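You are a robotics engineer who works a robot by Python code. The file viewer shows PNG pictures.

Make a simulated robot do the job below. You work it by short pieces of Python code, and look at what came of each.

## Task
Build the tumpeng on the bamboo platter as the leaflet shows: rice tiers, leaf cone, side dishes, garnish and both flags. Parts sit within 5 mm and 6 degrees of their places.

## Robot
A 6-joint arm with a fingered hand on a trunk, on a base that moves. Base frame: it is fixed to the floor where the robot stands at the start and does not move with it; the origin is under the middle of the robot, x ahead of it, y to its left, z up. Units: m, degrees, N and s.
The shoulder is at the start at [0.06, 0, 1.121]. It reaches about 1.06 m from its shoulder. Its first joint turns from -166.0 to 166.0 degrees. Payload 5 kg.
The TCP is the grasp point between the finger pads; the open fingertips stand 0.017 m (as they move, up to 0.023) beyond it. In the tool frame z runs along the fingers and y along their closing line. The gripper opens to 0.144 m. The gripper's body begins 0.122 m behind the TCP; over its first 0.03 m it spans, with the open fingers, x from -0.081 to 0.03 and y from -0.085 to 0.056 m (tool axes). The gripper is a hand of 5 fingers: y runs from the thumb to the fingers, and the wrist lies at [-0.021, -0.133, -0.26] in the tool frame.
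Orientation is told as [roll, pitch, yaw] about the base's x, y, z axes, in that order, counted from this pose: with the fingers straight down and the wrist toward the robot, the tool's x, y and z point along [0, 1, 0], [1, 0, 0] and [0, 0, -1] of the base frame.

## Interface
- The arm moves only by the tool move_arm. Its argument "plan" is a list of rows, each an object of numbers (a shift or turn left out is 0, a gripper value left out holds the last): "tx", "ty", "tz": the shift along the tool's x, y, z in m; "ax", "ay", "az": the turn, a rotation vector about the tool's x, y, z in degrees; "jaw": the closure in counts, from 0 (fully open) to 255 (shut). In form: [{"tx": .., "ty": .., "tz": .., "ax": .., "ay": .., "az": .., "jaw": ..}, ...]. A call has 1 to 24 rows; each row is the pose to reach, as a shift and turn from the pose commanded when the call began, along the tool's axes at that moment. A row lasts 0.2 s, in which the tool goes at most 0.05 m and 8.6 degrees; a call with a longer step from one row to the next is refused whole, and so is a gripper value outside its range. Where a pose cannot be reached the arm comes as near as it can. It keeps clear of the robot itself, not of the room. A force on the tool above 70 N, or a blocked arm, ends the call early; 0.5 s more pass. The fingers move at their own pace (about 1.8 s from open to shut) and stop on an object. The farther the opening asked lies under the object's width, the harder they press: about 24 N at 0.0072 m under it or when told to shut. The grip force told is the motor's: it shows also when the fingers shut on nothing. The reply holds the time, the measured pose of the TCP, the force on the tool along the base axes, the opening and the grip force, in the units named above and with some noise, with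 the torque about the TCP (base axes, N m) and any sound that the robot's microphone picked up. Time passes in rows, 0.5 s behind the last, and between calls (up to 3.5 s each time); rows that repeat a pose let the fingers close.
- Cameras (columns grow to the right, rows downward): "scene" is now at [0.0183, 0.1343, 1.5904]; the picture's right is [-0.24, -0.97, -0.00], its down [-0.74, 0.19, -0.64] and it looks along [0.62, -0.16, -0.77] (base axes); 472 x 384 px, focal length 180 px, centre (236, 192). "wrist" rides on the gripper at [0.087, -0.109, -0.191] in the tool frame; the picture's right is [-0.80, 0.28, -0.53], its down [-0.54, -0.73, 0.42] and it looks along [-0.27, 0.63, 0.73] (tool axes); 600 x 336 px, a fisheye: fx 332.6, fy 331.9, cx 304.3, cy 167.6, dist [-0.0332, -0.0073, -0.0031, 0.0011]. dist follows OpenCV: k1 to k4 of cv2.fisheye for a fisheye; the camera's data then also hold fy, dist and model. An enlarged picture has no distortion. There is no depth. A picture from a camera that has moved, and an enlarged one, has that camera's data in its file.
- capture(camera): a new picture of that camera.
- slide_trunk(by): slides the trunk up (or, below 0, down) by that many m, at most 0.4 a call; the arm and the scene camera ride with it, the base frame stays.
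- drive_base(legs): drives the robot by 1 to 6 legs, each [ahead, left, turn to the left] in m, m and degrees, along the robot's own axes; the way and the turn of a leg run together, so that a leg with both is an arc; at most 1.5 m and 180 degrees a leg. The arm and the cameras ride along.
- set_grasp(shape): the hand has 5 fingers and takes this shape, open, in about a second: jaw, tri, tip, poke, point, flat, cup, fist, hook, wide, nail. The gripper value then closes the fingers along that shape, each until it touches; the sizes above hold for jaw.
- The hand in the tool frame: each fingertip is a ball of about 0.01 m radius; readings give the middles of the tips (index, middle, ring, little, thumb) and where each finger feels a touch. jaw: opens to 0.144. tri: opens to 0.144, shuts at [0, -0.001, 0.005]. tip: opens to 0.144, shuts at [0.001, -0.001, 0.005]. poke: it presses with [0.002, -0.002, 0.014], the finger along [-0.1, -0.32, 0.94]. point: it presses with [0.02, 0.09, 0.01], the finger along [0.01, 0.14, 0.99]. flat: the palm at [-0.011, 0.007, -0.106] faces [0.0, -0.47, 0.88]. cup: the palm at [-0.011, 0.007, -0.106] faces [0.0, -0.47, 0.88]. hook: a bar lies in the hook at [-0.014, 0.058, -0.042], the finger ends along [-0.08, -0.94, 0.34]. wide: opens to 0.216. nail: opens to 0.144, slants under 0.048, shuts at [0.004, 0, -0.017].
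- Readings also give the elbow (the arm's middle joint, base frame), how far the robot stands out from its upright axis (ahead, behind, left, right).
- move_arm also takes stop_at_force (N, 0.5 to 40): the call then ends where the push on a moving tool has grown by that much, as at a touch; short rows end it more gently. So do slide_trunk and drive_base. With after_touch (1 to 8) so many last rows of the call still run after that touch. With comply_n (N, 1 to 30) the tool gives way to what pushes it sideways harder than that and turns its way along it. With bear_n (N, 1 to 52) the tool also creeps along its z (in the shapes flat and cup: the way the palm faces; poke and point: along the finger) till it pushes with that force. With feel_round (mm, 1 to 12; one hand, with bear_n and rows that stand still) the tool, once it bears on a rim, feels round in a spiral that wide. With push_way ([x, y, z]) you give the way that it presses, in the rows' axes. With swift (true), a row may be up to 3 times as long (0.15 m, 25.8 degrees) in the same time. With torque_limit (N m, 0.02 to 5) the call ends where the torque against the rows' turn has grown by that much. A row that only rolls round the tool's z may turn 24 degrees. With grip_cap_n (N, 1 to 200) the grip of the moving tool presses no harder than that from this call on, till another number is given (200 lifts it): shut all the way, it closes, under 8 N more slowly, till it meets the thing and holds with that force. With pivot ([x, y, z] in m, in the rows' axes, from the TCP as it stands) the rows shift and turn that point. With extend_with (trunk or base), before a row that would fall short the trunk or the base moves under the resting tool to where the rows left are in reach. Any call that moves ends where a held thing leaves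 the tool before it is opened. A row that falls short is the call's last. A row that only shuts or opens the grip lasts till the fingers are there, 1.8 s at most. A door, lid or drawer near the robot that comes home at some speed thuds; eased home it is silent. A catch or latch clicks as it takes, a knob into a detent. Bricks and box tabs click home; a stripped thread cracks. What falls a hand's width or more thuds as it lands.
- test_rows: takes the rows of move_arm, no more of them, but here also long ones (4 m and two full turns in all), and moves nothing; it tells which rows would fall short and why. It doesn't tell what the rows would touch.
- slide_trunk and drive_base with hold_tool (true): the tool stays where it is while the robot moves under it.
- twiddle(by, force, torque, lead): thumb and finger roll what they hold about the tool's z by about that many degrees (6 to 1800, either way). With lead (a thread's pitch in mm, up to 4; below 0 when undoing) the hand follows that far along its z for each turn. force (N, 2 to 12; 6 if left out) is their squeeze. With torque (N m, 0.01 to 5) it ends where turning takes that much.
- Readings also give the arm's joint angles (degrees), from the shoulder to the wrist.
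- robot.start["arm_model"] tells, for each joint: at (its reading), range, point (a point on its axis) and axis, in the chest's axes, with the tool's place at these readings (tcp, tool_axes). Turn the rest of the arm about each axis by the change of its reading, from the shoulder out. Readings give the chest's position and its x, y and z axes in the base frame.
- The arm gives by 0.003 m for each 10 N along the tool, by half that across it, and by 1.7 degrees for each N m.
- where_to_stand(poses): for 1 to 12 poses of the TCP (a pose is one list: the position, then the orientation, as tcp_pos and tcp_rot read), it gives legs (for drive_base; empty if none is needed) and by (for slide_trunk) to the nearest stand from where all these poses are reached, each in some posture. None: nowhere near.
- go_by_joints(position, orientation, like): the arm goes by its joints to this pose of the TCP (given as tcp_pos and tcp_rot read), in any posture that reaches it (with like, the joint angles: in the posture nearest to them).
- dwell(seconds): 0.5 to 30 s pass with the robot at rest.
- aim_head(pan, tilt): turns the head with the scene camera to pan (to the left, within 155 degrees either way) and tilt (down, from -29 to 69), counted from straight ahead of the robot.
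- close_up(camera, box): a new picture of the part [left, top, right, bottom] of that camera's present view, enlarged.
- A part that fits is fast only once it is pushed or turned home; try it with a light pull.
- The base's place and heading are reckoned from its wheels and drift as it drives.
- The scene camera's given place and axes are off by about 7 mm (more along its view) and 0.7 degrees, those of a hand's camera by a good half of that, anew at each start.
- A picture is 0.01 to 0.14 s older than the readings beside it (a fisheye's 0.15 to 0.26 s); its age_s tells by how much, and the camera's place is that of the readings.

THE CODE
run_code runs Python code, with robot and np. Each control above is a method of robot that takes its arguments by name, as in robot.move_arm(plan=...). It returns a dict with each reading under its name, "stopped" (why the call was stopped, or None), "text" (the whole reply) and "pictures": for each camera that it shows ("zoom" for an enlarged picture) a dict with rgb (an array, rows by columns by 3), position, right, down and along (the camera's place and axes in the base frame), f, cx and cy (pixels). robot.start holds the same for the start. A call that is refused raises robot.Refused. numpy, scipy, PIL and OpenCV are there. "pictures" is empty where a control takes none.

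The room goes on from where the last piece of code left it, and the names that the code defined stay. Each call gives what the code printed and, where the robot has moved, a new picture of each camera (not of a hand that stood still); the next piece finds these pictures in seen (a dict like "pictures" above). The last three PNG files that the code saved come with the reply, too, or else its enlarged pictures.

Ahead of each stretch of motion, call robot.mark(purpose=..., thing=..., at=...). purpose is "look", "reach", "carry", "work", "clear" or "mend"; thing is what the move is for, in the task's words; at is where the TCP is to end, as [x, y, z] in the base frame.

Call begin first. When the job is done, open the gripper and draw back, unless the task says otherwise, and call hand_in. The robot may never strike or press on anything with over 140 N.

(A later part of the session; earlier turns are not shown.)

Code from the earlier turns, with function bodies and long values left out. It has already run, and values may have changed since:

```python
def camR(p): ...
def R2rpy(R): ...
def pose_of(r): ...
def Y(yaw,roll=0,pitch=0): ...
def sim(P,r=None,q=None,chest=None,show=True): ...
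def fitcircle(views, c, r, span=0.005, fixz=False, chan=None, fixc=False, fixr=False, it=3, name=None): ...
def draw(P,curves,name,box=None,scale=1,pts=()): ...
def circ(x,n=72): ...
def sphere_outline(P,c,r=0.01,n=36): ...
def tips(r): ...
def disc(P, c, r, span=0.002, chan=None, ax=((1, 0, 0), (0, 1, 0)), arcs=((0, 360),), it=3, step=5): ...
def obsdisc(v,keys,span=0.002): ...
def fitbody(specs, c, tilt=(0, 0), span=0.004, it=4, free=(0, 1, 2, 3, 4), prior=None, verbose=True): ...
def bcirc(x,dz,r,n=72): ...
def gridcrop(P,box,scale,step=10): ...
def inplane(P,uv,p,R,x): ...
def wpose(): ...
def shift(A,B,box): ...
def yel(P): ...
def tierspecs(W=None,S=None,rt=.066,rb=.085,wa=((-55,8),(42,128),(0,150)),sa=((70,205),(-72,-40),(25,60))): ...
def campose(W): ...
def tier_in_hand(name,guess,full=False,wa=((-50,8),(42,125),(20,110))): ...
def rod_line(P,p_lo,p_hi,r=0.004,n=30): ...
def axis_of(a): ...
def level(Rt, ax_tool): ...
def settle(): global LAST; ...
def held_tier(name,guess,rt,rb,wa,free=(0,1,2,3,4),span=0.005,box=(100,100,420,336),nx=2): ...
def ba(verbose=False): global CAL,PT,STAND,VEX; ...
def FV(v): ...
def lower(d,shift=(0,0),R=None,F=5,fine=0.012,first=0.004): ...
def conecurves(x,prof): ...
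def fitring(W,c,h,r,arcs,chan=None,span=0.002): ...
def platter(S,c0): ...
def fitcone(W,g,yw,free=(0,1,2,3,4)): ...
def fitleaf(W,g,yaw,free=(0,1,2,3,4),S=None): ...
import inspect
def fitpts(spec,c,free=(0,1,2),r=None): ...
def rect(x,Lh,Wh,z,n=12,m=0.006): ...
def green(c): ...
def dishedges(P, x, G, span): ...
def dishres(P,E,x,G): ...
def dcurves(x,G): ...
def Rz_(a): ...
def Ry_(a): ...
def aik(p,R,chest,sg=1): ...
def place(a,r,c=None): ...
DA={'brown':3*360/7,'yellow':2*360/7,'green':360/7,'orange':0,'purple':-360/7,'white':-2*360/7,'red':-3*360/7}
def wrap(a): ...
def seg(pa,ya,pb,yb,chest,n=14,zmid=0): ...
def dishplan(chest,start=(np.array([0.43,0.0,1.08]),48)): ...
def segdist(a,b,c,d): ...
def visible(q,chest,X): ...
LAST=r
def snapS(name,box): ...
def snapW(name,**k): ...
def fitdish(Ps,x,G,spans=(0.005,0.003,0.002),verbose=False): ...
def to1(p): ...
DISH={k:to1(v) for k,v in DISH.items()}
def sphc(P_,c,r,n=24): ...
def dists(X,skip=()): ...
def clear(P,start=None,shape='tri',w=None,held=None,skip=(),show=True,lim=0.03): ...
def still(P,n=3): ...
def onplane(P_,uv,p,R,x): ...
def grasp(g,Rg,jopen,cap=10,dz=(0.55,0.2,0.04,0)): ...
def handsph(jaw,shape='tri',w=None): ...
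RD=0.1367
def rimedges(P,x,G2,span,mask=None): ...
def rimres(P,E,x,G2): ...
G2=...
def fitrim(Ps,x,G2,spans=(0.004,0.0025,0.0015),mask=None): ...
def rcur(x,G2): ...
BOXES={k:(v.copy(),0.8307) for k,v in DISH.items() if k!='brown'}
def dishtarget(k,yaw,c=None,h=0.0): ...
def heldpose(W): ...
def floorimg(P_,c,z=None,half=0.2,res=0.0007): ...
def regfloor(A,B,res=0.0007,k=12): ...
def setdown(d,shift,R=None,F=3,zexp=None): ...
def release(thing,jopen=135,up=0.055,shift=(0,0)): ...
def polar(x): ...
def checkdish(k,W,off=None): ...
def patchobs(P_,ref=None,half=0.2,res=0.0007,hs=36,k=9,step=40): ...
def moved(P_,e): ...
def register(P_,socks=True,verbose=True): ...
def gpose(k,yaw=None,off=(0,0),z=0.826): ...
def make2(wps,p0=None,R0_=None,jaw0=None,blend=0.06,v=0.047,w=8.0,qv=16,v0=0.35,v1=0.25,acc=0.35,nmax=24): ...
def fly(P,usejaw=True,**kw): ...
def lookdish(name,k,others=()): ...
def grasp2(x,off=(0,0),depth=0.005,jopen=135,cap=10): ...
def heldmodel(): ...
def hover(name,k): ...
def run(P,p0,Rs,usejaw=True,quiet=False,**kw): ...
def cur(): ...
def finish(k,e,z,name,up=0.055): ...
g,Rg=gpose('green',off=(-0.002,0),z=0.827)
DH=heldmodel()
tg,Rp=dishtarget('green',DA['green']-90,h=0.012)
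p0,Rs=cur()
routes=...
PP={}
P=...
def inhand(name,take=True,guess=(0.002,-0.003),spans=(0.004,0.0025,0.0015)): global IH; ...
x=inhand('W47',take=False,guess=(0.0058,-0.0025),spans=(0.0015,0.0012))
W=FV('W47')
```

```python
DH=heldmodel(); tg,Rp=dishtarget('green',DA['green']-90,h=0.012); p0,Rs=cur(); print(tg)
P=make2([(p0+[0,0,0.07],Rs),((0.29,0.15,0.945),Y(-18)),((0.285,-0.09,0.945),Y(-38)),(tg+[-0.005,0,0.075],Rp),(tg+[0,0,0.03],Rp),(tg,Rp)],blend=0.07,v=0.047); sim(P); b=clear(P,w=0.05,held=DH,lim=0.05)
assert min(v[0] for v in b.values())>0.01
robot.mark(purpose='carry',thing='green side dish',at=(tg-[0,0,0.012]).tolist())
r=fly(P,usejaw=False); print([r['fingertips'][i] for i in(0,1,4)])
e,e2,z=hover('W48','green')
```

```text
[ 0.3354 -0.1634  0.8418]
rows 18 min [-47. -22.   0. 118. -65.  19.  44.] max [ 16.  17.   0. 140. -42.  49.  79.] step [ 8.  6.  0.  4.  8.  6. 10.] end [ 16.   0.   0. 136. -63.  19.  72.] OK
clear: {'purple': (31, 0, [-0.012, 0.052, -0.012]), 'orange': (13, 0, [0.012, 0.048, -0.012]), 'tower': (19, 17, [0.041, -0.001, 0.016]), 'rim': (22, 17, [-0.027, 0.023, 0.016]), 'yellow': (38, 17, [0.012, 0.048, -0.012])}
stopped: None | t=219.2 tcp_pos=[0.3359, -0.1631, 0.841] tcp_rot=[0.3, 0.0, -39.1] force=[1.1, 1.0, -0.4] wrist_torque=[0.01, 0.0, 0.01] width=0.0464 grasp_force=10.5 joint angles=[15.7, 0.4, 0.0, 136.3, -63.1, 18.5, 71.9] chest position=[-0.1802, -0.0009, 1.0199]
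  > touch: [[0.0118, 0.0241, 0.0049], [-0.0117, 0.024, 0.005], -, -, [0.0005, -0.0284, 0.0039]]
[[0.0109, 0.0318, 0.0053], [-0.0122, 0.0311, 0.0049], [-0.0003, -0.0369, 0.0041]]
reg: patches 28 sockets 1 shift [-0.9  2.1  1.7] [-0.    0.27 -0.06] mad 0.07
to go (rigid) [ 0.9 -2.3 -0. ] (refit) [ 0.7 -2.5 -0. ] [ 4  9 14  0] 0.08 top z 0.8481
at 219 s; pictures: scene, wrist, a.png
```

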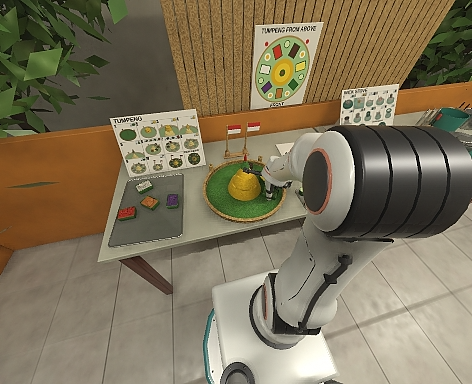

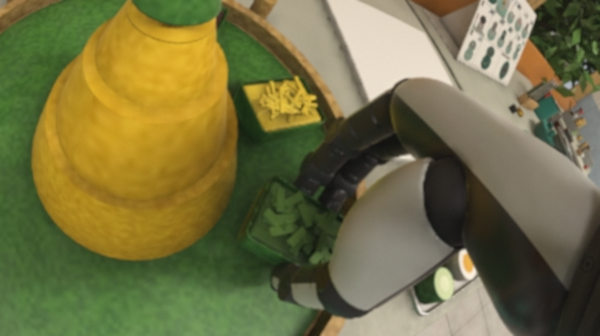

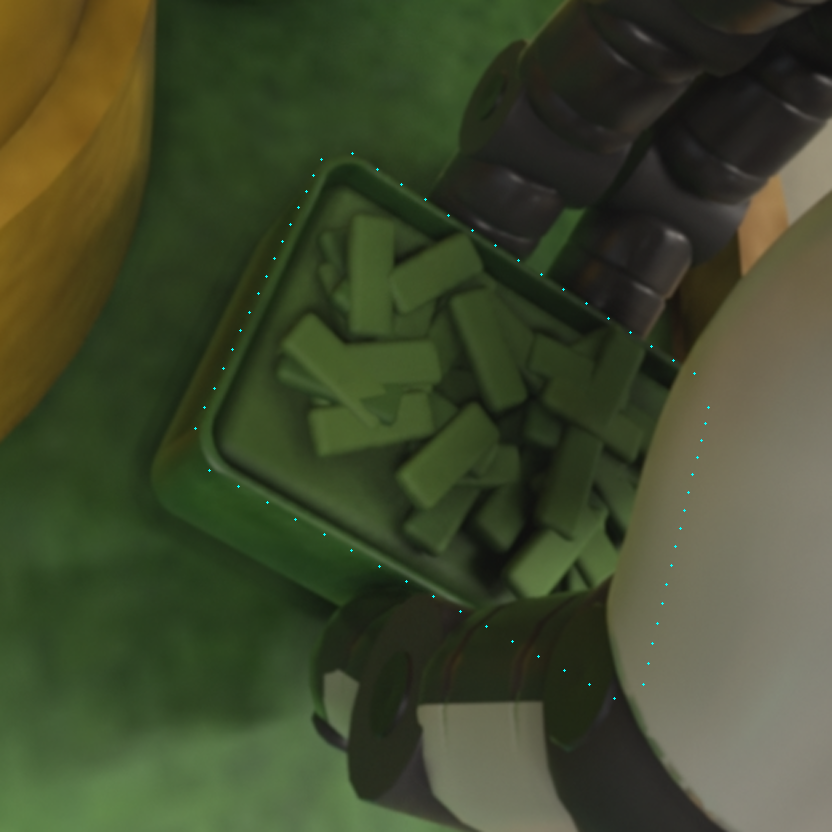

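```python
W=finish('green',(e+e2)/2,z,'W49'); checkdish('yellow',W,off=np.zeros(2))
for yw in(-40,140):
    g,Rg=gpose('orange',yaw=yw,z=0.826); print(yw,aik(g,Rg,np.array(LAST['chest position'])).round(0)); clear([(g,Rg,137)],start=(g+[0,0,0.04],Rg,137))
for yw in(-97,83):
    g,Rg=gpose('purple',yaw=yw,z=0.826); print(yw,aik(g,Rg,np.array(LAST['chest position'])).round(0)); clear([(g,Rg,137)],start=(g+[0,0,0.04],Rg,137),skip=('orange',))
for k,yws in(('orange',(-90,90)),('purple',(-141.4,38.6)),('white',(-12.9,)),('red',(-64.3,115.7))):
    for yw in yws:
        g=np.r_[place(DA[k],RD),0.832]; print(k,yw,aik(g,Y(yw),np.array(LAST['chest position'])).round(0)); clear([(g,Y(yw),135)],start=(g+[0,0,0.06],Y(yw),135),lim=0.04)
```

```text
rows 6 min [ 16.   0.   0. 136. -72.  17.  72.] max [ 16.   3.   0. 137. -63.  18.  81.] step [0. 1. 0. 0. 2. 0. 2.] end [ 16.   3.   0. 137. -72.  17.  81.] OK
stopped: stopped in row 6: the force on the tool changed by as much as was asked; the commanded pose now lies on the row's line, as far along as the tool got | t=220.8 tcp_pos=[0.3366, -0.1635, 0.832] tcp_rot=[0.3, 0.0, -39.1] force=[0.3, 0.2, 0.0] wrist_torque=[0.03, 0.01, 0.03] width=0.0467 grasp_force=10.1 joint angles=[16.0, 2.0, 0.0, 136.5, -68.3, 17.2, 77.7] chest position=[-0.1802, -0.0009, 1.0198]
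  > touch: [[0.0119, 0.0244, 0.0047], [-0.0121, 0.0242, 0.004], -, -, [0.0008, -0.0283, 0.0043]]
stopped: None | t=224.2 tcp_pos=[0.3363, -0.1649, 0.8857] tcp_rot=[0.4, 0.0, -39.1] force=[0.9, -0.4, 1.1] wrist_torque=[-0.01, 0.03, -0.02] width=0.0677 grasp_force=0.2 joint angles=[16.0, -4.6, 0.0, 134.0, -47.2, 23.8, 52.2] chest position=[-0.1803, -0.0009, 1.0199]
reg: patches 43 sockets 1 shift [-0.6  1.5  0.7] [-0.01 -0.06  0.01] mad 0.08
green error mm/deg [-0.2 -1.3  0.5] [ 1  9  9 11] 0.04
yellow error mm/deg [-0.8  1.8 -0.3] [ 1 14 14 12] 0.09
-40 [-47.  43.   0.  76. -63.  77.  85.]
clear: {'orange': (8, 0, [0.0, -0.044, 0.004]), 'red': (16, 0, [0.0, -0.053, -0.015]), 'purple': (29, 0, [-0.012, 0.061, -0.012])}
140 [ -27.   66.    0.   35.   -5.  116. -154.]
clear: {'orange': (8, 0, [0.0, -0.044, 0.004]), 'red': (3, 0, [-0.013, 0.068, -0.023])}
-97 [-39.  50.   0.  63. -63. 116. 102.]
clear: {'purple': (8, 0, [0.0, -0.044, 0.004])}
83 [ -17.   31.    0.   96.   34.   55. -113.]
clear: {'purple': (8, 0, [0.0, -0.044, 0.004])}
orange -90 [-12.   8.   0. 129. -62.  71. 110.]
clear: {'green': (26, 0, [0.012, 0.057, -0.012]), 'rim': (28, 0, [-0.012, 0.062, -0.012])}
orange 90 [  23.   17.    0.  116.   14.   80. -157.]
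clear: {'tower': (20, 0, [-0.061, 0.022, -0.072]), 'rim': (30, 0, [0.012, 0.057, -0.012]), 'green': (37, 0, [0.0, -0.058, -0.024])}
purple -141.4 [-16.  31.   0.  95. -48. 108. 127.]
clear: {'rim': (28, 0, [-0.012, 0.062, -0.012])}
purple 38.6 [   7.    4.    0.  133.   54.   34. -107.]
clear: {'tower': (20, 0, [-0.061, 0.022, -0.072]), 'rim': (30, 0, [0.012, 0.057, -0.012])}
white -12.9 [-12.  15.   0. 120. -59.  21.  67.]
clear: {'tower': (20, 0, [-0.061, 0.022, -0.072]), 'rim': (30, 0, [0.012, 0.057, -0.012])}
red -64.3 [-11.  36.   0.  88. -63.  65.  84.]
clear: {'tower': (20, 0, [-0.061, 0.022, -0.072]), 'brown': (21, 0, [-0.013, 0.068, -0.023]), 'rim': (30, 0, [0.012, 0.057, -0.012])}
red 115.7 [   8.   67.    0.   33.  -14.  126. -168.]
clear: {'rim': (28, 0, [-0.012, 0.062, -0.012]), 'brown': (35, 0, [0.0, -0.058, -0.024])}
at 224 s; pictures: scene, wrist, a.png
```

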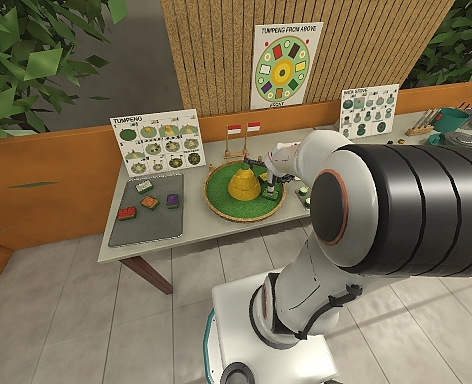

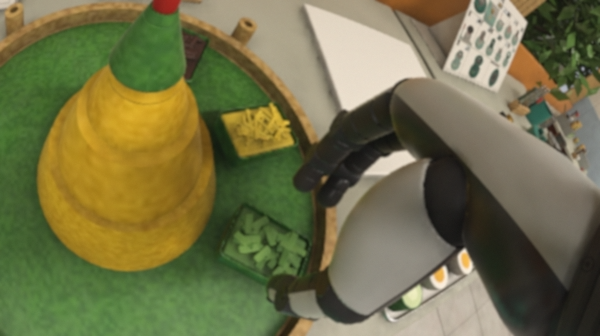

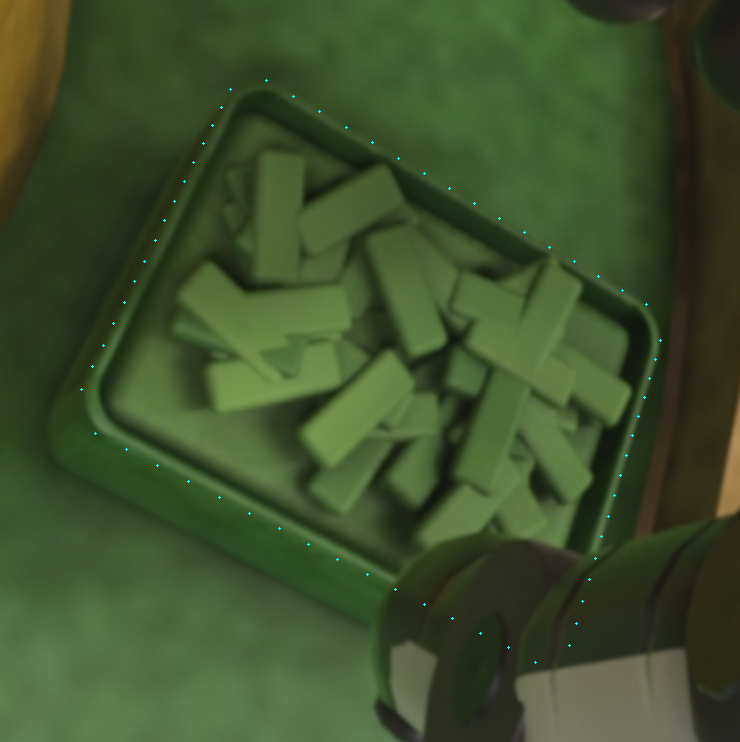

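```python
g,Rg=gpose('orange',yaw=-40,z=0.826); p0,Rs=cur()
P=make2([((0.295,-0.12,0.93),Rs),((0.285,0.03,0.945),Rs),(g+[-0.025,-0.045,0.105],Rg,135),(g+[0,0,0.06],Rg),(g+[0,0,0.032],Rg)],blend=0.07); Q=sim(P); b=clear(P,lim=0.05)
assert min(v[0] for v in b.values())>0.012
robot.mark(purpose='reach',thing='orange side dish',at=g.tolist())
r=fly(P); print(g)
x=lookdish('W50','orange',['purple'])
```

```text
rows 17 min [-47. -20.   0.  75. -64.  24.  50.] max [ 16.  41.   0. 139. -46.  83.  81.] step [9. 7. 0. 9. 4. 7. 6.] end [-47.  41.   0.  75. -63.  80.  81.] OK
clear: {'green': (33, 0, [-0.012, 0.045, 0.005]), 'tower': (46, 4, [0.012, 0.049, -0.001]), 'orange': (16, 16, [0.0, -0.045, 0.004]), 'purple': (41, 16, [-0.012, 0.056, -0.006]), 'red': (28, 16, [0.0, -0.045, 0.004])}
stopped: None | t=229.0 tcp_pos=[0.4319, 0.4081, 0.8568] tcp_rot=[0.1, 0.0, -39.7] force=[-0.2, -0.4, -0.2] wrist_torque=[0.0, 0.02, 0.02] width=0.0677 grasp_force=0.1 joint angles=[-47.6, 40.3, 0.0, 76.0, -63.2, 79.8, 81.8] chest position=[-0.1797, 0.0022, 1.0213]
[0.434  0.4071 0.826 ]
orange [  0.4349   0.4087 140.1876] [ 0.9  1.5 -0. ] [ 7  1  2 14] 0.01
   purple [0. 0. 0.] [0 0 0 0] 0.0
in tool [0.0024 0.002  0.0261]
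at 229 s; pictures: scene, wrist, a.png
```

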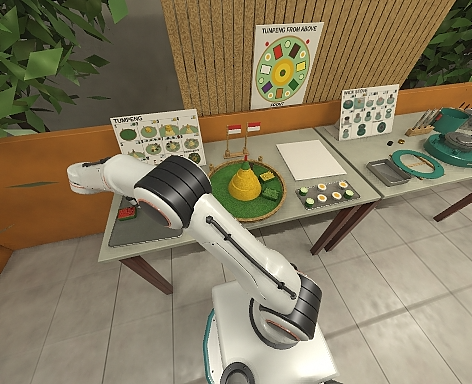

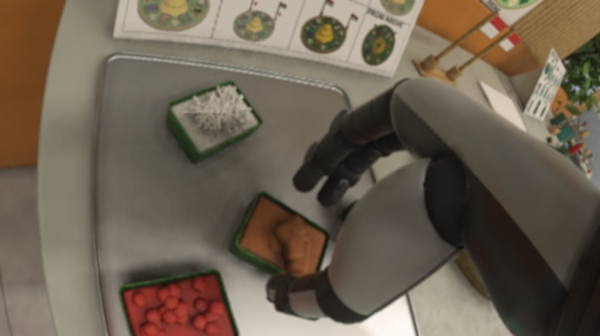

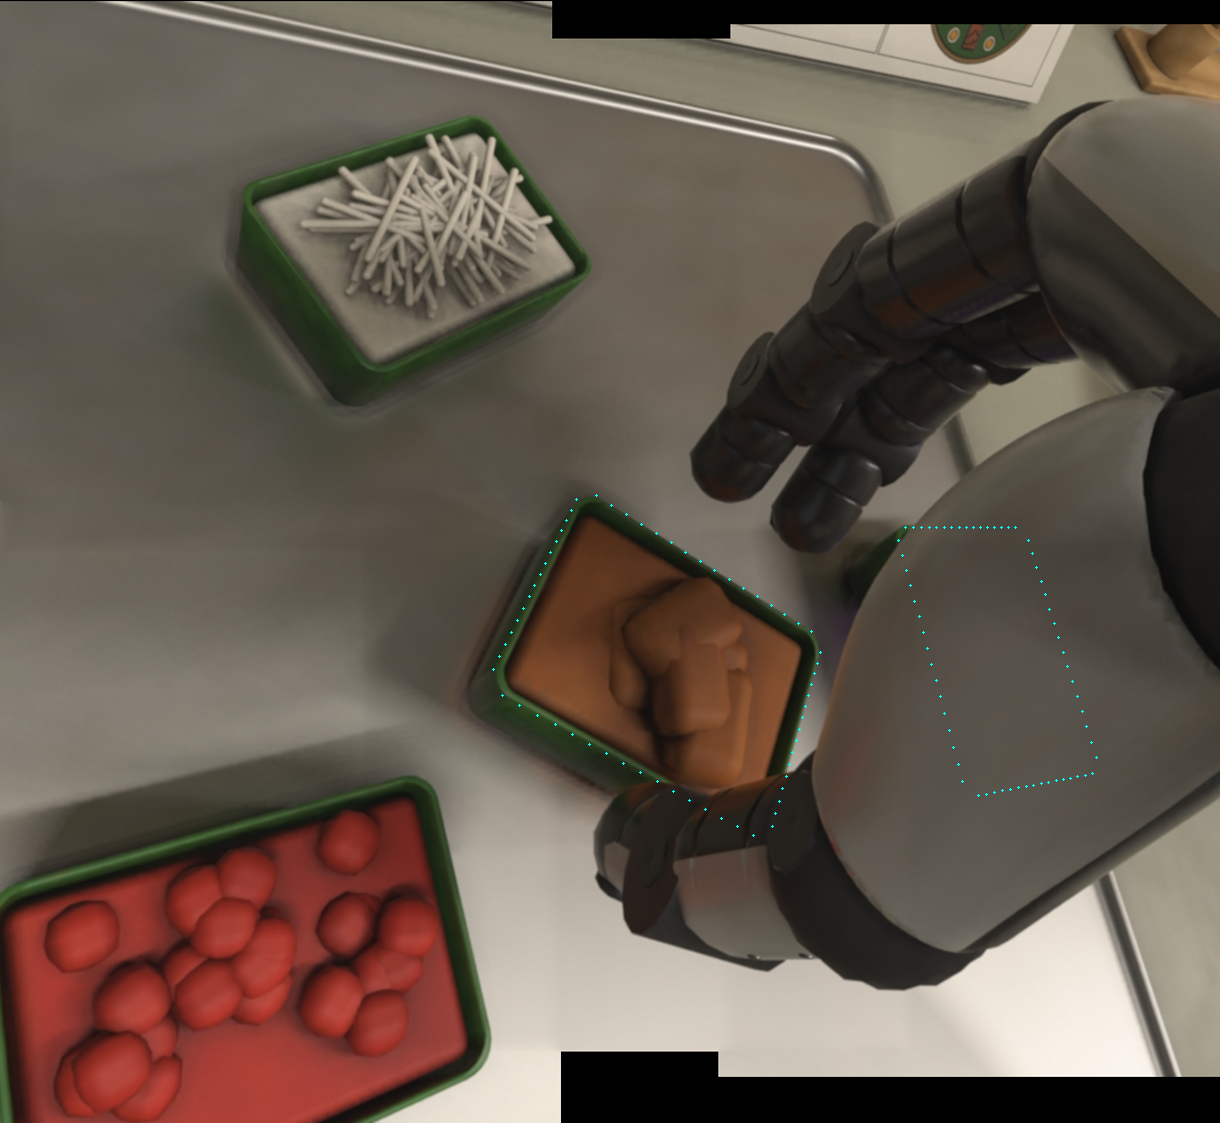

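```python
src=inspect.getsource(rimedges).replace('gm>5','gm>2.5').replace('gr.max(1)>18','gr.max(1)>10'); exec(src)
x,n,m=fitrim([FV('W50')],x,G2,spans=(0.002,0.0015)); print(x,n,m)
r=grasp2(x,off=(0,0),depth=0.005,jopen=135)
x=inhand('W51',guess=(0.001,-0.002)); BOXES.pop('orange',None); DH=heldmodel()
tg,Rp=dishtarget('orange',-90,h=0.012); p0,Rs=cur(); print(tg)
P=make2([(p0+[0,0,0.075],Rs),((0.32,0.16,0.93),Y(-68)),(tg+[-0.008,0.02,0.08],Y(-88)),(tg+[0,0,0.03],Rp),(tg,Rp)],blend=0.07); sim(P); b=clear(P,w=0.05,held=DH,lim=0.05)
```

```text
[  0.4349   0.4087 140.2245] [ 9 12 10 14] 0.05175716378910354
rows 6 min [-48.  40.   0.  76. -63.  77.  82.] max [-47.  43.   0.  77. -63.  80.  85.] step [0. 1. 0. 0. 0. 1. 2.] end [-47.  43.   0.  77. -63.  77.  85.] OK
stopped: None | t=231.5 tcp_pos=[0.4364, 0.4073, 0.8249] tcp_rot=[-0.1, 0.1, -39.7] force=[-0.1, -0.1, -0.4] wrist_torque=[-0.01, -0.01, 0.0] width=0.0465 grasp_force=10.1 joint angles=[-47.4, 43.1, 0.0, 75.9, -63.1, 77.4, 84.4] chest position=[-0.1797, 0.0023, 1.0213]
  > touch: [[0.0126, 0.0254, 0.0054], [-0.0123, 0.0254, 0.0045], -, -, [-0.0002, -0.0281, 0.0041]]
[[0.0126, 0.033, 0.0059], [-0.0122, 0.0334, 0.0057], [0.0002, -0.0362, 0.0036]]
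dish [  0.4348   0.4079 -39.287 ] [10  8 14  0] 0.06 in tool [-0.0006 -0.0016 -0.0058] dyaw 0.4
[ 0.2885 -0.0521  0.8428]
rows 16 min [-47.  -2.   0.  76. -64.  72.  81.] max [-11.  43.   0. 129. -62.  87. 109.] step [6. 5. 0. 7. 0. 4. 4.] end [-11.   7.   0. 129. -62.  72. 109.] OK
clear: {'white': (48, 0, [0.034, 0.022, 0.017]), 'purple': (32, 2, [-0.034, 0.023, 0.017]), 'red': (22, 0, [0.0, -0.05, -0.024]), 'tower': (19, 15, [0.033, -0.002, 0.017]), 'rim': (22, 15, [-0.035, -0.025, 0.017]), 'green': (34, 15, [0.012, 0.048, -0.012])}
at 231 s; pictures: scene, wrist, a.png
```

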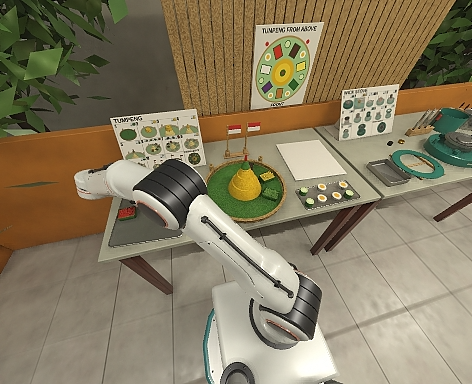

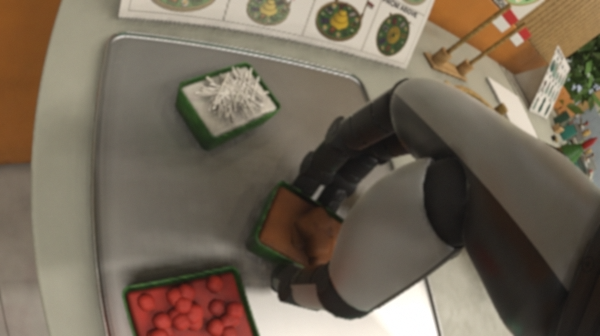

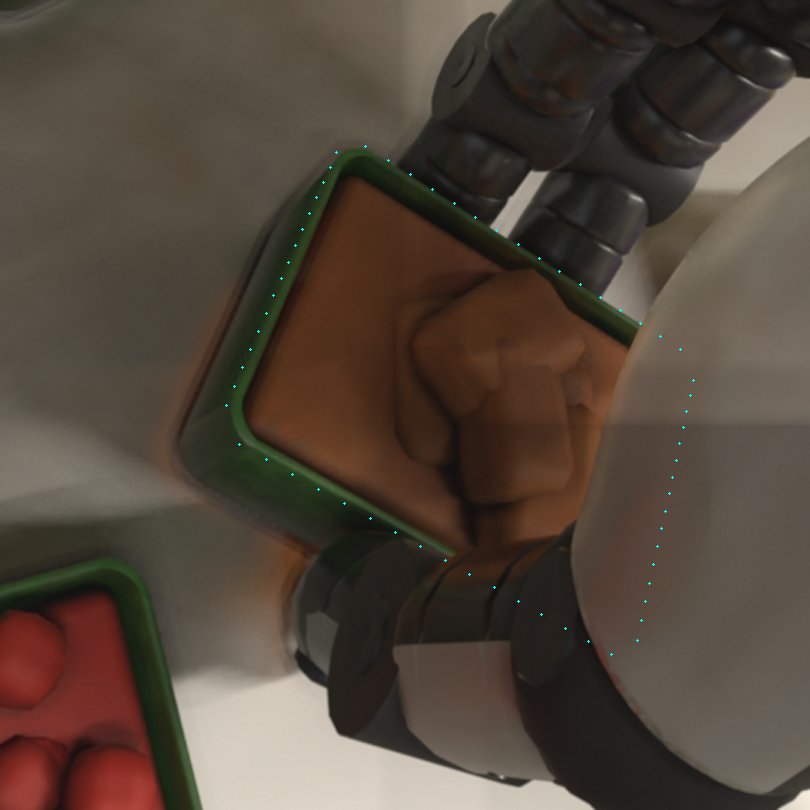

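```python
robot.mark(purpose='carry',thing='orange side dish',at=(tg-[0,0,0.012]).tolist())
r=fly(P,usejaw=False); print([r['fingertips'][i] for i in(0,1,4)])
e,e2,z=hover('W52','orange')
```

```text
stopped: None | t=236.0 tcp_pos=[0.2904, -0.0508, 0.8452] tcp_rot=[-0.2, -0.1, -90.5] force=[0.6, -0.4, -0.9] wrist_torque=[-0.01, 0.03, 0.01] width=0.0463 grasp_force=9.6 joint angles=[-12.0, 6.6, 0.0, 128.2, -62.1, 73.1, 107.8] chest position=[-0.1783, -0.0009, 1.0205]
  > touch: [[0.0124, 0.0241, 0.0058], [-0.0133, 0.0241, 0.0045], -, -, [0.0003, -0.0279, 0.0039]]
[[0.0126, 0.033, 0.0059], [-0.0137, 0.0321, 0.0046], [-0.0002, -0.0366, 0.0037]]
reg: patches 18 sockets 0 shift [-2.2 -0.8  1.9] [ 0.15  0.01 -0.01] mad 0.09
to go (rigid) [ 0.1 -1.2 -0.2] (refit) [ 0.2 -0.9 -0.2] [ 9  6 12  0] 0.06 top z 0.8522
at 236 s; pictures: scene, wrist, a.png
```

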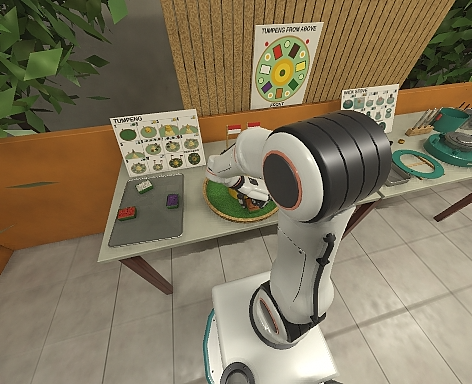

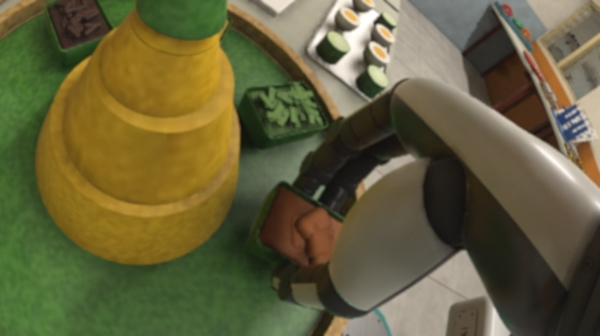

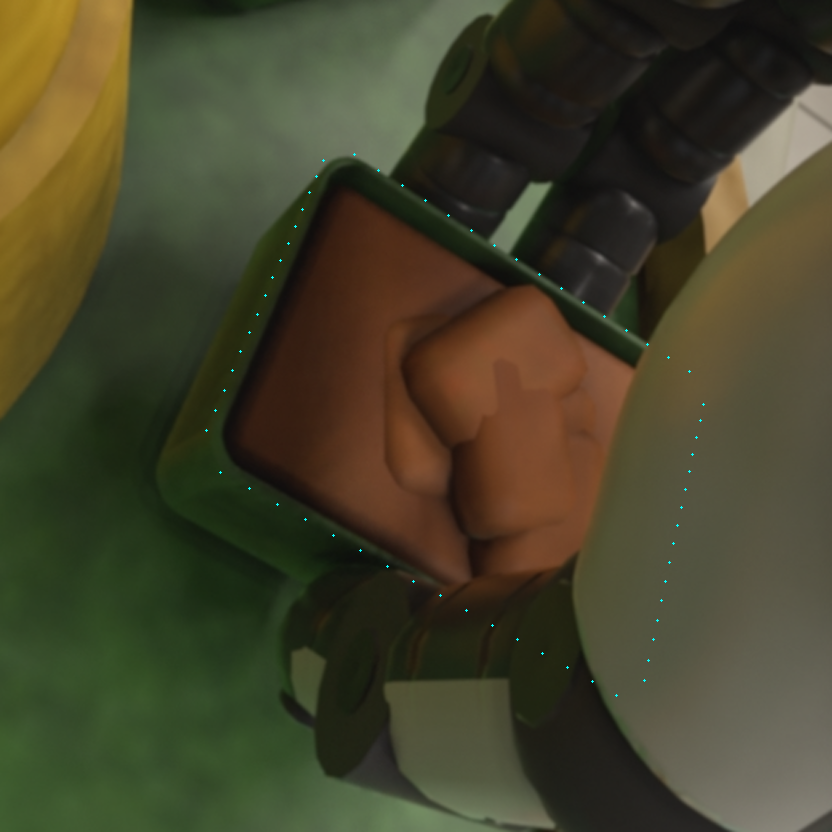

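```python
W=finish('orange',(e+e2)/2,z,'W53'); checkdish('green',W,off=np.zeros(2)); checkdish('brown',W,off=np.zeros(2))
g,Rg=gpose('purple',yaw=-97,z=0.826); p0,Rs=cur()
P=make2([((0.29,0.0,0.925),Rs),(g+[-0.03,-0.06,0.105],Rg,135),(g+[0,0,0.06],Rg),(g+[0,0,0.032],Rg)],blend=0.07); Q=sim(P); b=clear(P,lim=0.05)
```

```text
rows 7 min [-12.   7.   0. 128. -62.  70. 108.] max [-12.   9.   0. 129. -62.  73. 112.] step [0. 0. 0. 0. 0. 1. 1.] end [-12.   9.   0. 129. -62.  70. 112.] OK
stopped: stopped in row 6: the force on the tool changed by as much as was asked; the commanded pose now lies on the row's line, as far along as the tool got | t=237.8 tcp_pos=[0.2903, -0.0525, 0.8314] tcp_rot=[-0.2, -0.1, -90.5] force=[0.4, -0.4, 1.2] wrist_torque=[-0.01, -0.02, 0.04] width=0.0467 grasp_force=10.2 joint angles=[-11.9, 8.3, 0.0, 128.6, -62.2, 71.1, 110.1] chest position=[-0.1784, -0.0009, 1.0205]
  > touch: [[0.012, 0.0242, 0.0057], [-0.0124, 0.0243, 0.005], -, -, [0.0006, -0.0274, 0.0039]]
stopped: None | t=240.3 tcp_pos=[0.2905, -0.0534, 0.8854] tcp_rot=[-0.1, 0.0, -91.0] force=[-0.7, -1.0, 0.1] wrist_torque=[0.0, 0.01, -0.03] width=0.0673 grasp_force=0.1 joint angles=[-11.8, 2.7, 0.0, 126.0, -62.1, 79.0, 101.5] chest position=[-0.1784, -0.0009, 1.0205]
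reg: patches 35 sockets 1 shift [-1.4  0.6  1.7] [ 0.18 -0.07 -0.04] mad 0.08
orange error mm/deg [-0.   0.1  0.6] [ 6  7 14  9] 0.08
green error mm/deg [-0.2 -1.5  0.2] [ 3 14 14 14] 0.13
brown error mm/deg [1.  2.2 1.5] [14  4 14 14] 0.04
rows 12 min [-40.   2.   0.  63. -67.  79.  96.] max [-12.  48.   0. 126. -62. 122. 102.] step [ 5.  7.  0. 10.  2.  6.  2.] end [-40.  48.   0.  63. -66. 120.  99.] OK
clear: {'orange': (33, 0, [0.0, -0.045, 0.004]), 'purple': (16, 11, [0.0, -0.045, 0.004])}
at 240 s; pictures: scene, wrist, a.png
```

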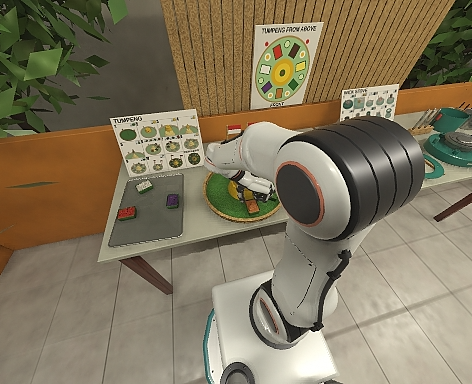

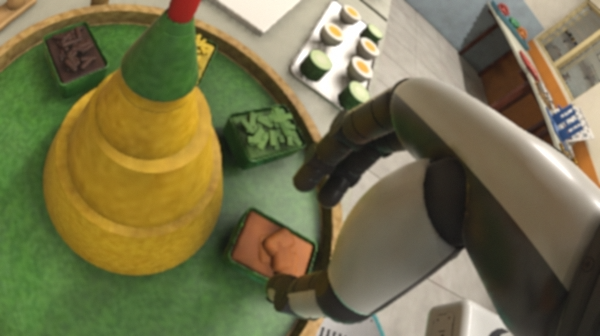

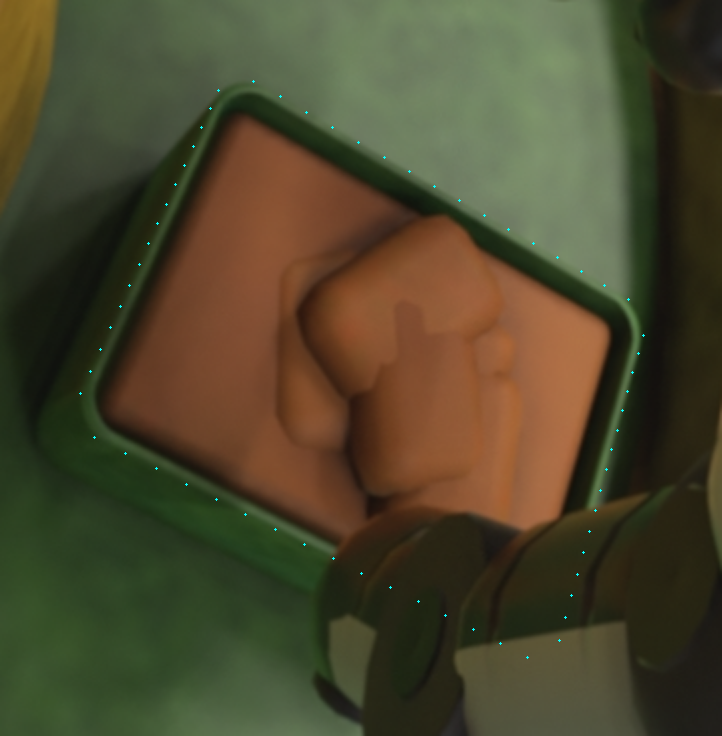

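```python
robot.mark(purpose='reach',thing='purple side dish',at=g.tolist())
r=fly(P); print(g)
x=lookdish('W54','purple')
```

```text
stopped: None | t=244.2 tcp_pos=[0.4155, 0.3029, 0.8581] tcp_rot=[0.0, -0.2, -96.8] force=[-0.2, 0.0, 0.0] wrist_torque=[0.0, 0.01, -0.01] width=0.0674 grasp_force=0.0 joint angles=[-39.7, 47.9, 0.0, 62.8, -65.8, 120.1, 98.4] chest position=[-0.1771, 0.0018, 1.0208]
[0.4181 0.3023 0.826 ]
purple [ 0.4193  0.3003 83.3021] [ 1.2 -2.   0.1] [ 9 10 11 14] 0.13
in tool [0.0041 0.0021 0.0274]
at 244 s; pictures: scene, wrist, a.png
```

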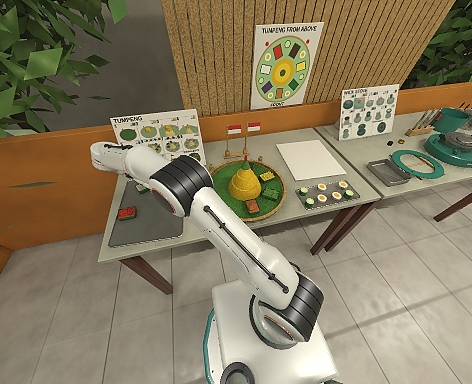

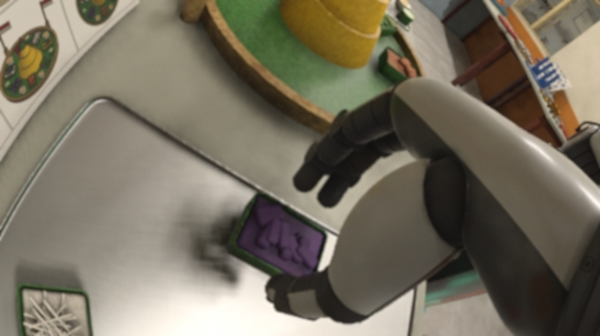

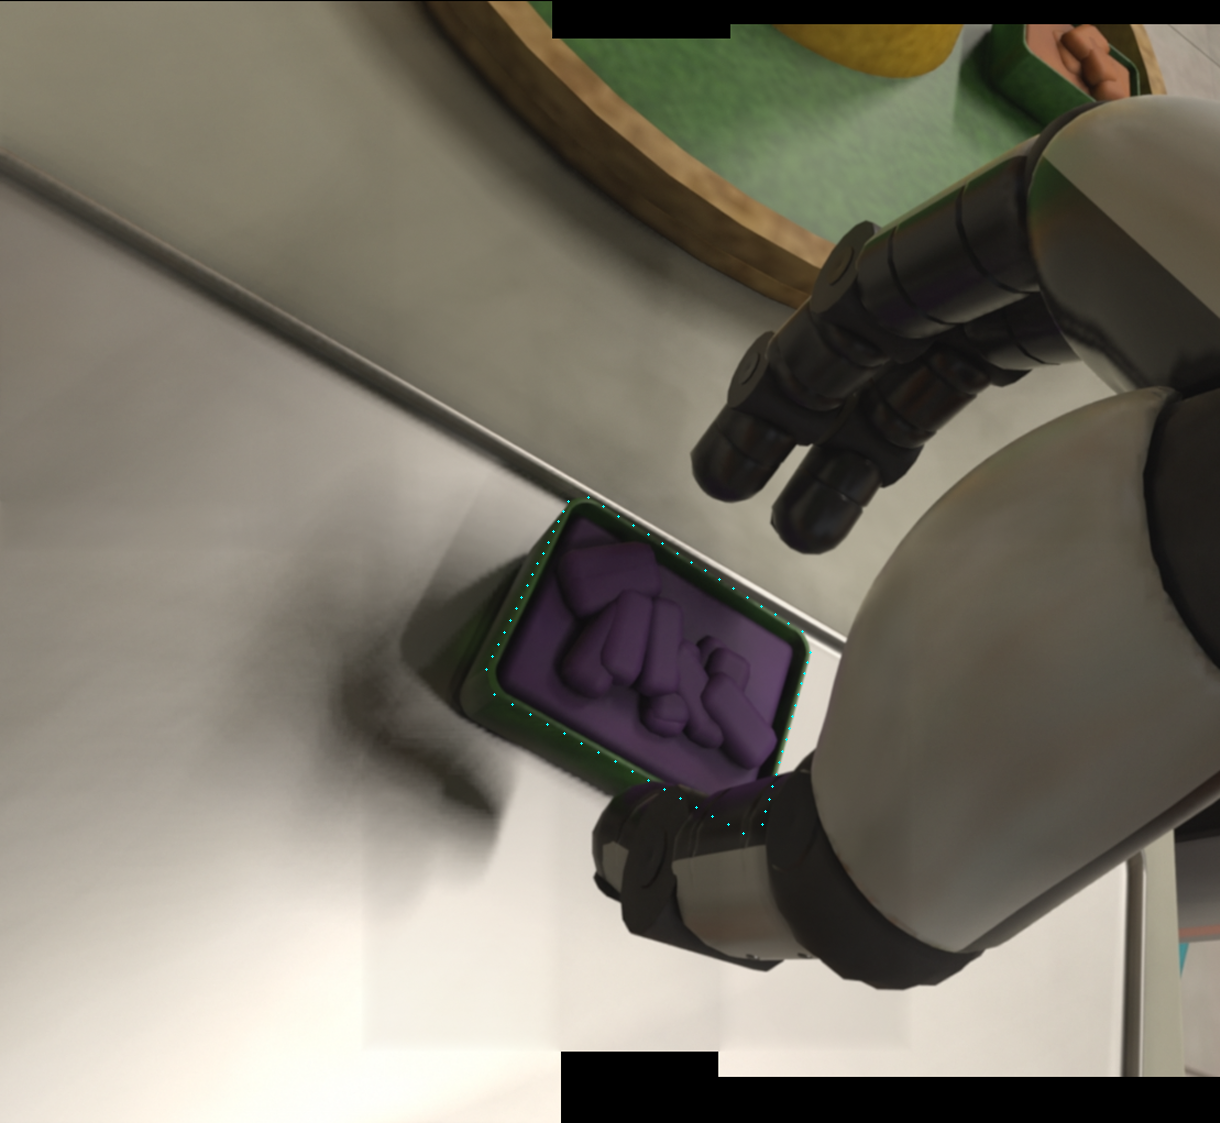

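```python
r=grasp2(x,off=(0,0),depth=0.005,jopen=135)
x=inhand('W55',guess=(0.001,-0.002)); BOXES.pop('purple',None); DH=heldmodel()
tg,Rp=dishtarget('purple',DA['purple']-90,h=0.012); p0,Rs=cur(); print(tg)
P=make2([(p0+[0,0,0.07],Rs),(tg+[0.0,0.03,0.075],Y(-135)),(tg+[0,0,0.03],Rp),(tg,Rp)],blend=0.06); sim(P); b=clear(P,w=0.05,held=DH,lim=0.05)
```

```text
rows 6 min [-40.  48.   0.  63. -66. 115.  98.] max [-39.  49.   0.  65. -63. 120. 103.] step [0. 1. 0. 2. 2. 3. 2.] end [-39.  49.   0.  65. -63. 115. 103.] OK
stopped: None | t=247.0 tcp_pos=[0.4199, 0.3011, 0.8257] tcp_rot=[-0.1, -0.2, -96.8] force=[0.1, 0.6, -0.1] wrist_torque=[-0.01, -0.02, -0.04] width=0.0471 grasp_force=9.8 joint angles=[-39.3, 50.3, 0.0, 63.4, -63.5, 115.9, 101.7] chest position=[-0.177, 0.0019, 1.0208]
  > touch: [[0.0116, 0.0265, 0.0053], [-0.0121, 0.0271, 0.0047], -, -, [-0.0008, -0.0271, 0.0042]]
[[0.0122, 0.0328, 0.0063], [-0.0116, 0.0338, 0.0041], [-0.0001, -0.0362, 0.0039]]
dish [  0.4188   0.3017 -96.8602] [ 8  7 14  0] 0.06 in tool [-0.0011 -0.0004 -0.005 ] dyaw -0.1
[0.3403 0.055  0.8436]
rows 11 min [-39.  26.   0.  63. -66. 109.  98.] max [-15.  50.   0.  95. -48. 123. 126.] step [4. 5. 0. 7. 3. 4. 5.] end [-15.  30.   0.  95. -48. 109. 126.] OK
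clear: {'tower': (19, 10, [0.033, -0.0, 0.018]), 'rim': (22, 10, [-0.035, -0.025, 0.018]), 'orange': (34, 10, [0.012, 0.048, -0.012])}
at 247 s; pictures: scene, wrist, a.png
```

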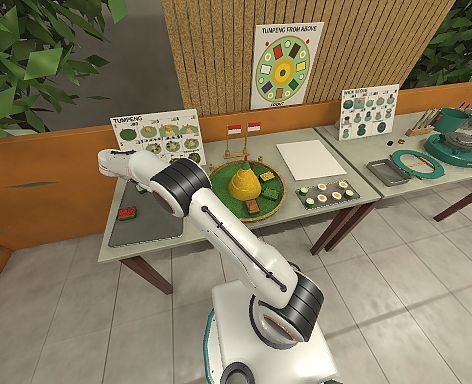

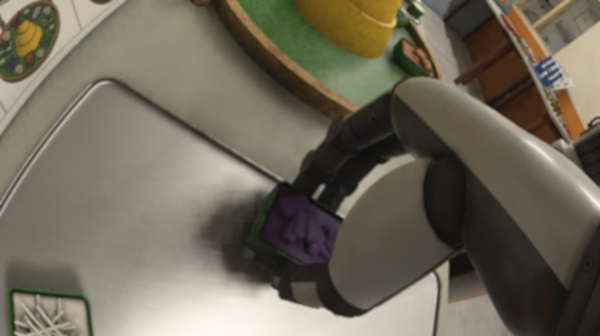

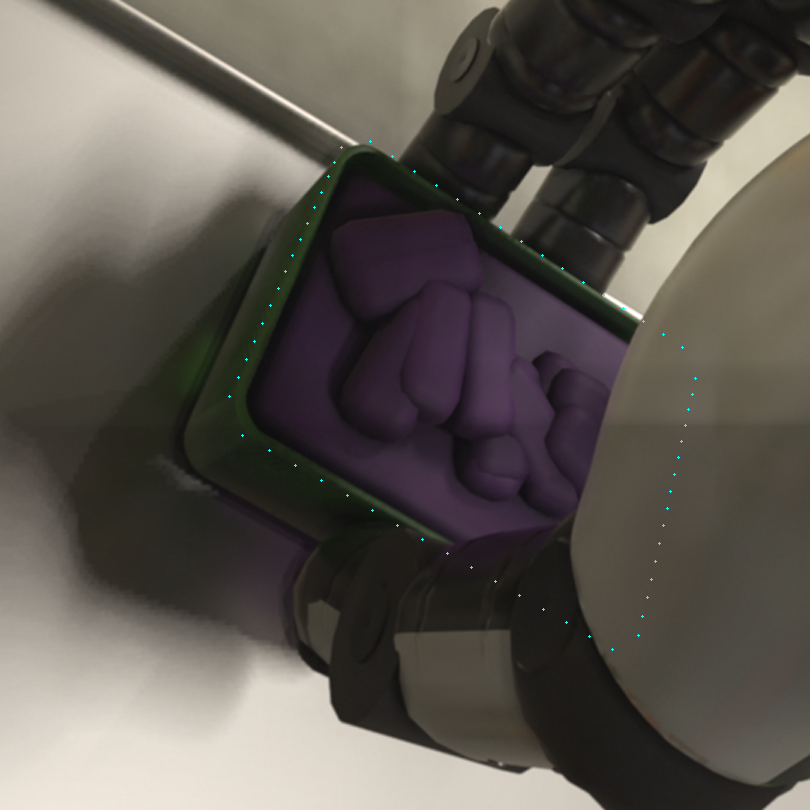

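```python
robot.mark(purpose='carry',thing='purple side dish',at=(tg-[0,0,0.012]).tolist())
r=fly(P,usejaw=False); print([r['fingertips'][i] for i in(0,1,4)])
e,e2,z=hover('W56','purple')
```

```text
stopped: None | t=250.0 tcp_pos=[0.3414, 0.0541, 0.8427] tcp_rot=[-0.1, 0.1, -141.5] force=[0.2, -0.3, -1.4] wrist_torque=[0.0, 0.01, 0.01] width=0.0466 grasp_force=9.9 joint angles=[-15.6, 30.4, 0.0, 94.3, -48.7, 109.4, 126.1] chest position=[-0.1792, -0.0005, 1.0203]
  > touch: [[0.0123, 0.0263, 0.0047], [-0.0121, 0.0257, 0.0053], -, -, [-0.0003, -0.0272, 0.0034]]
[[0.0122, 0.0328, 0.0063], [-0.0116, 0.0338, 0.0041], [-0.0001, -0.0362, 0.0039]]
reg: patches 18 sockets 0 shift [-0.8  1.1  1.3] [ 0.02  0.06 -0.17] mad 0.10
to go (rigid) [-1.2 -0.9  0.2] (refit) [-1.1 -0.8 -0.1] [ 7  7 14  0] 0.07 top z 0.8490
at 250 s; pictures: scene, wrist, a.png
```

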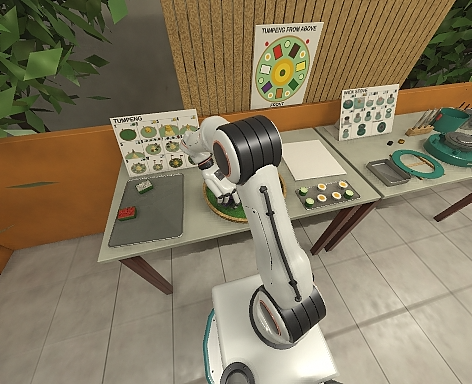

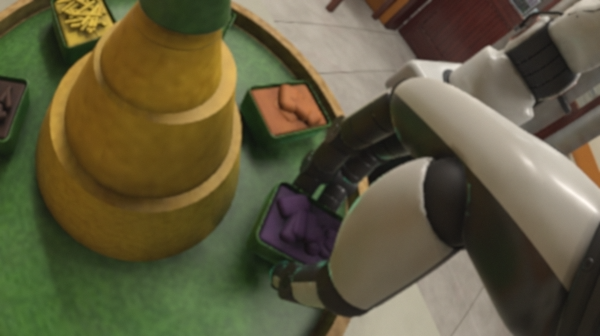

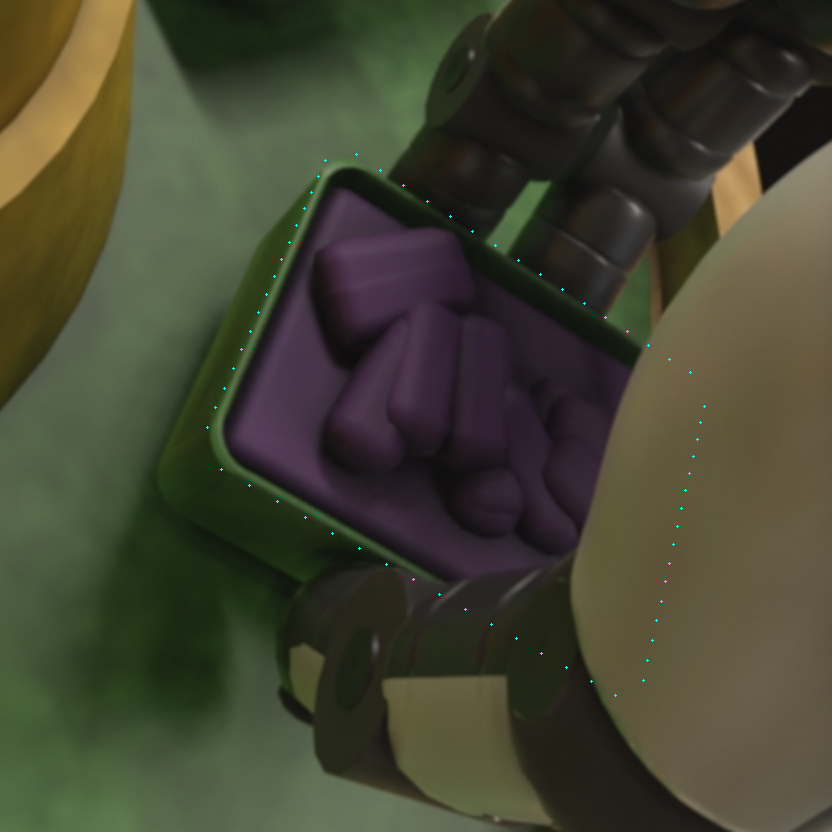

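```python
W=finish('purple',(e+e2)/2,z,'W57'); checkdish('orange',W,off=np.zeros(2))
g,Rg=gpose('white',z=0.826); p0,Rs=cur()
P=make2([((0.335,0.09,0.925),Y(-128)),((0.42,0.26,0.95),Y(-55)),(g+[-0.02,-0.03,0.10],Y(12),135),(g+[0,0,0.06],Rg),(g+[0,0,0.034],Rg)],blend=0.07,w=8.4,v0=0.5); Q=sim(P); b=clear(P,lim=0.05)
```

```text
rows 6 min [-16.  30.   0.  94. -49. 106. 126.] max [-16.  32.   0.  95. -47. 109. 128.] step [0. 0. 0. 0. 0. 1. 0.] end [-16.  32.   0.  95. -47. 106. 128.] OK
stopped: stopped in row 6: the force on the tool changed by as much as was asked; the commanded pose now lies on the row's line, as far along as the tool got | t=251.7 tcp_pos=[0.3398, 0.0541, 0.8308] tcp_rot=[-0.1, 0.1, -141.5] force=[-0.3, -0.2, 0.3] wrist_torque=[-0.05, 0.0, -0.01] width=0.0465 grasp_force=10.3 joint angles=[-15.6, 31.0, 0.0, 95.1, -47.7, 107.5, 127.4] chest position=[-0.1792, -0.0005, 1.0203]
  > touch: [[0.0126, 0.026, 0.0056], [-0.0118, 0.0263, 0.0048], -, -, [-0.0001, -0.0273, 0.004]]
stopped: None | t=254.2 tcp_pos=[0.3406, 0.053, 0.8855] tcp_rot=[-0.1, 0.1, -141.5] force=[0.4, 1.4, 0.4] wrist_torque=[-0.02, 0.01, 0.0] width=0.0678 grasp_force=0.0 joint angles=[-15.5, 26.9, 0.0, 93.0, -52.2, 116.0, 121.4] chest position=[-0.1793, -0.0005, 1.0203]
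reg: patches 25 sockets 0 shift [ 0.  -0.6  2. ] [ 0.17 -0.09 -0.06] mad 0.08
purple error mm/deg [-1.3  0.6  0.9] [ 2  8 14  9] 0.1
orange error mm/deg [-0.2  0.   0.5] [12 14 14 14] 0.08
rows 23 min [-39.  23.   0.  70. -65.  35.   7.] max [-16.  43.   0.  93. -19. 118. 121.] step [ 3.  3.  0.  3.  7.  6. 11.] end [-33.  43.   0.  70. -19.  35.   7.] OK
clear: {'purple': (33, 0, [0.0, -0.045, 0.004]), 'white': (17, 22, [0.0, -0.045, 0.004])}
at 254 s; pictures: scene, wrist, a.png
```

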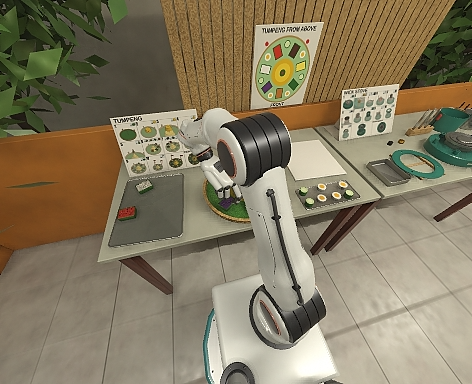

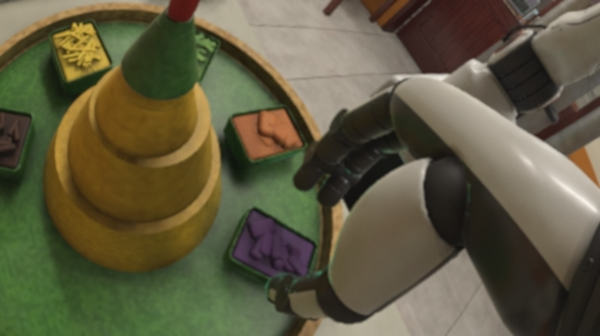

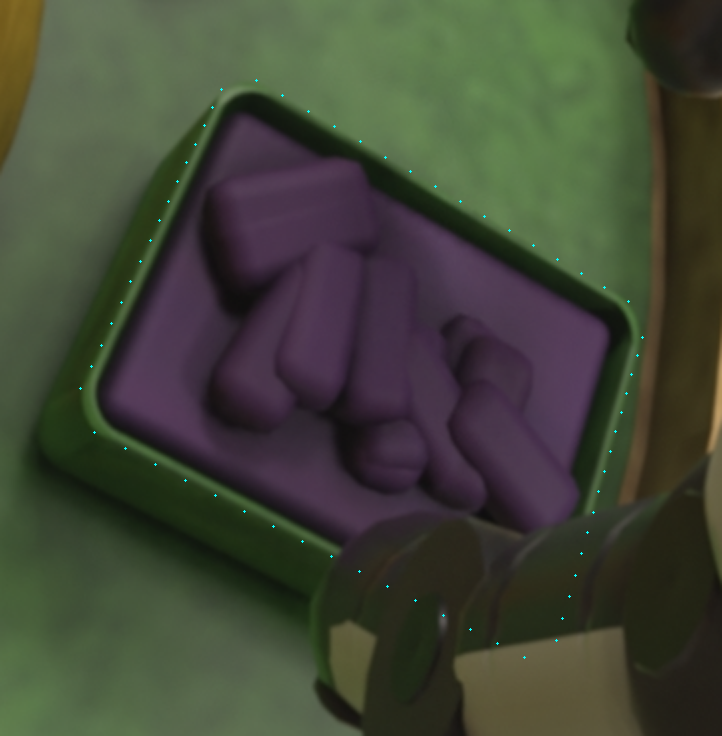

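```python
robot.mark(purpose='reach',thing='white side dish',at=g.tolist())
r=fly(P); print(g)
x=lookdish('W58','white')
```

```text
stopped: None | t=259.3 tcp_pos=[0.548, 0.4407, 0.8607] tcp_rot=[-0.1, 0.2, 24.7] force=[0.0, -0.3, -0.3] wrist_torque=[-0.01, 0.02, 0.02] width=0.0679 grasp_force=0.0 joint angles=[-33.4, 43.6, 0.0, 69.7, -19.4, 35.3, 6.9] chest position=[-0.179, 0.0011, 1.0205]
[0.5479 0.4407 0.826 ]
white [ 0.5496  0.4417 24.5584] [ 1.7  0.9 -0. ] [14  9 14 10] 0.01
in tool [0.0004 0.0018 0.03  ]
at 260 s; pictures: scene, wrist, a.png
```

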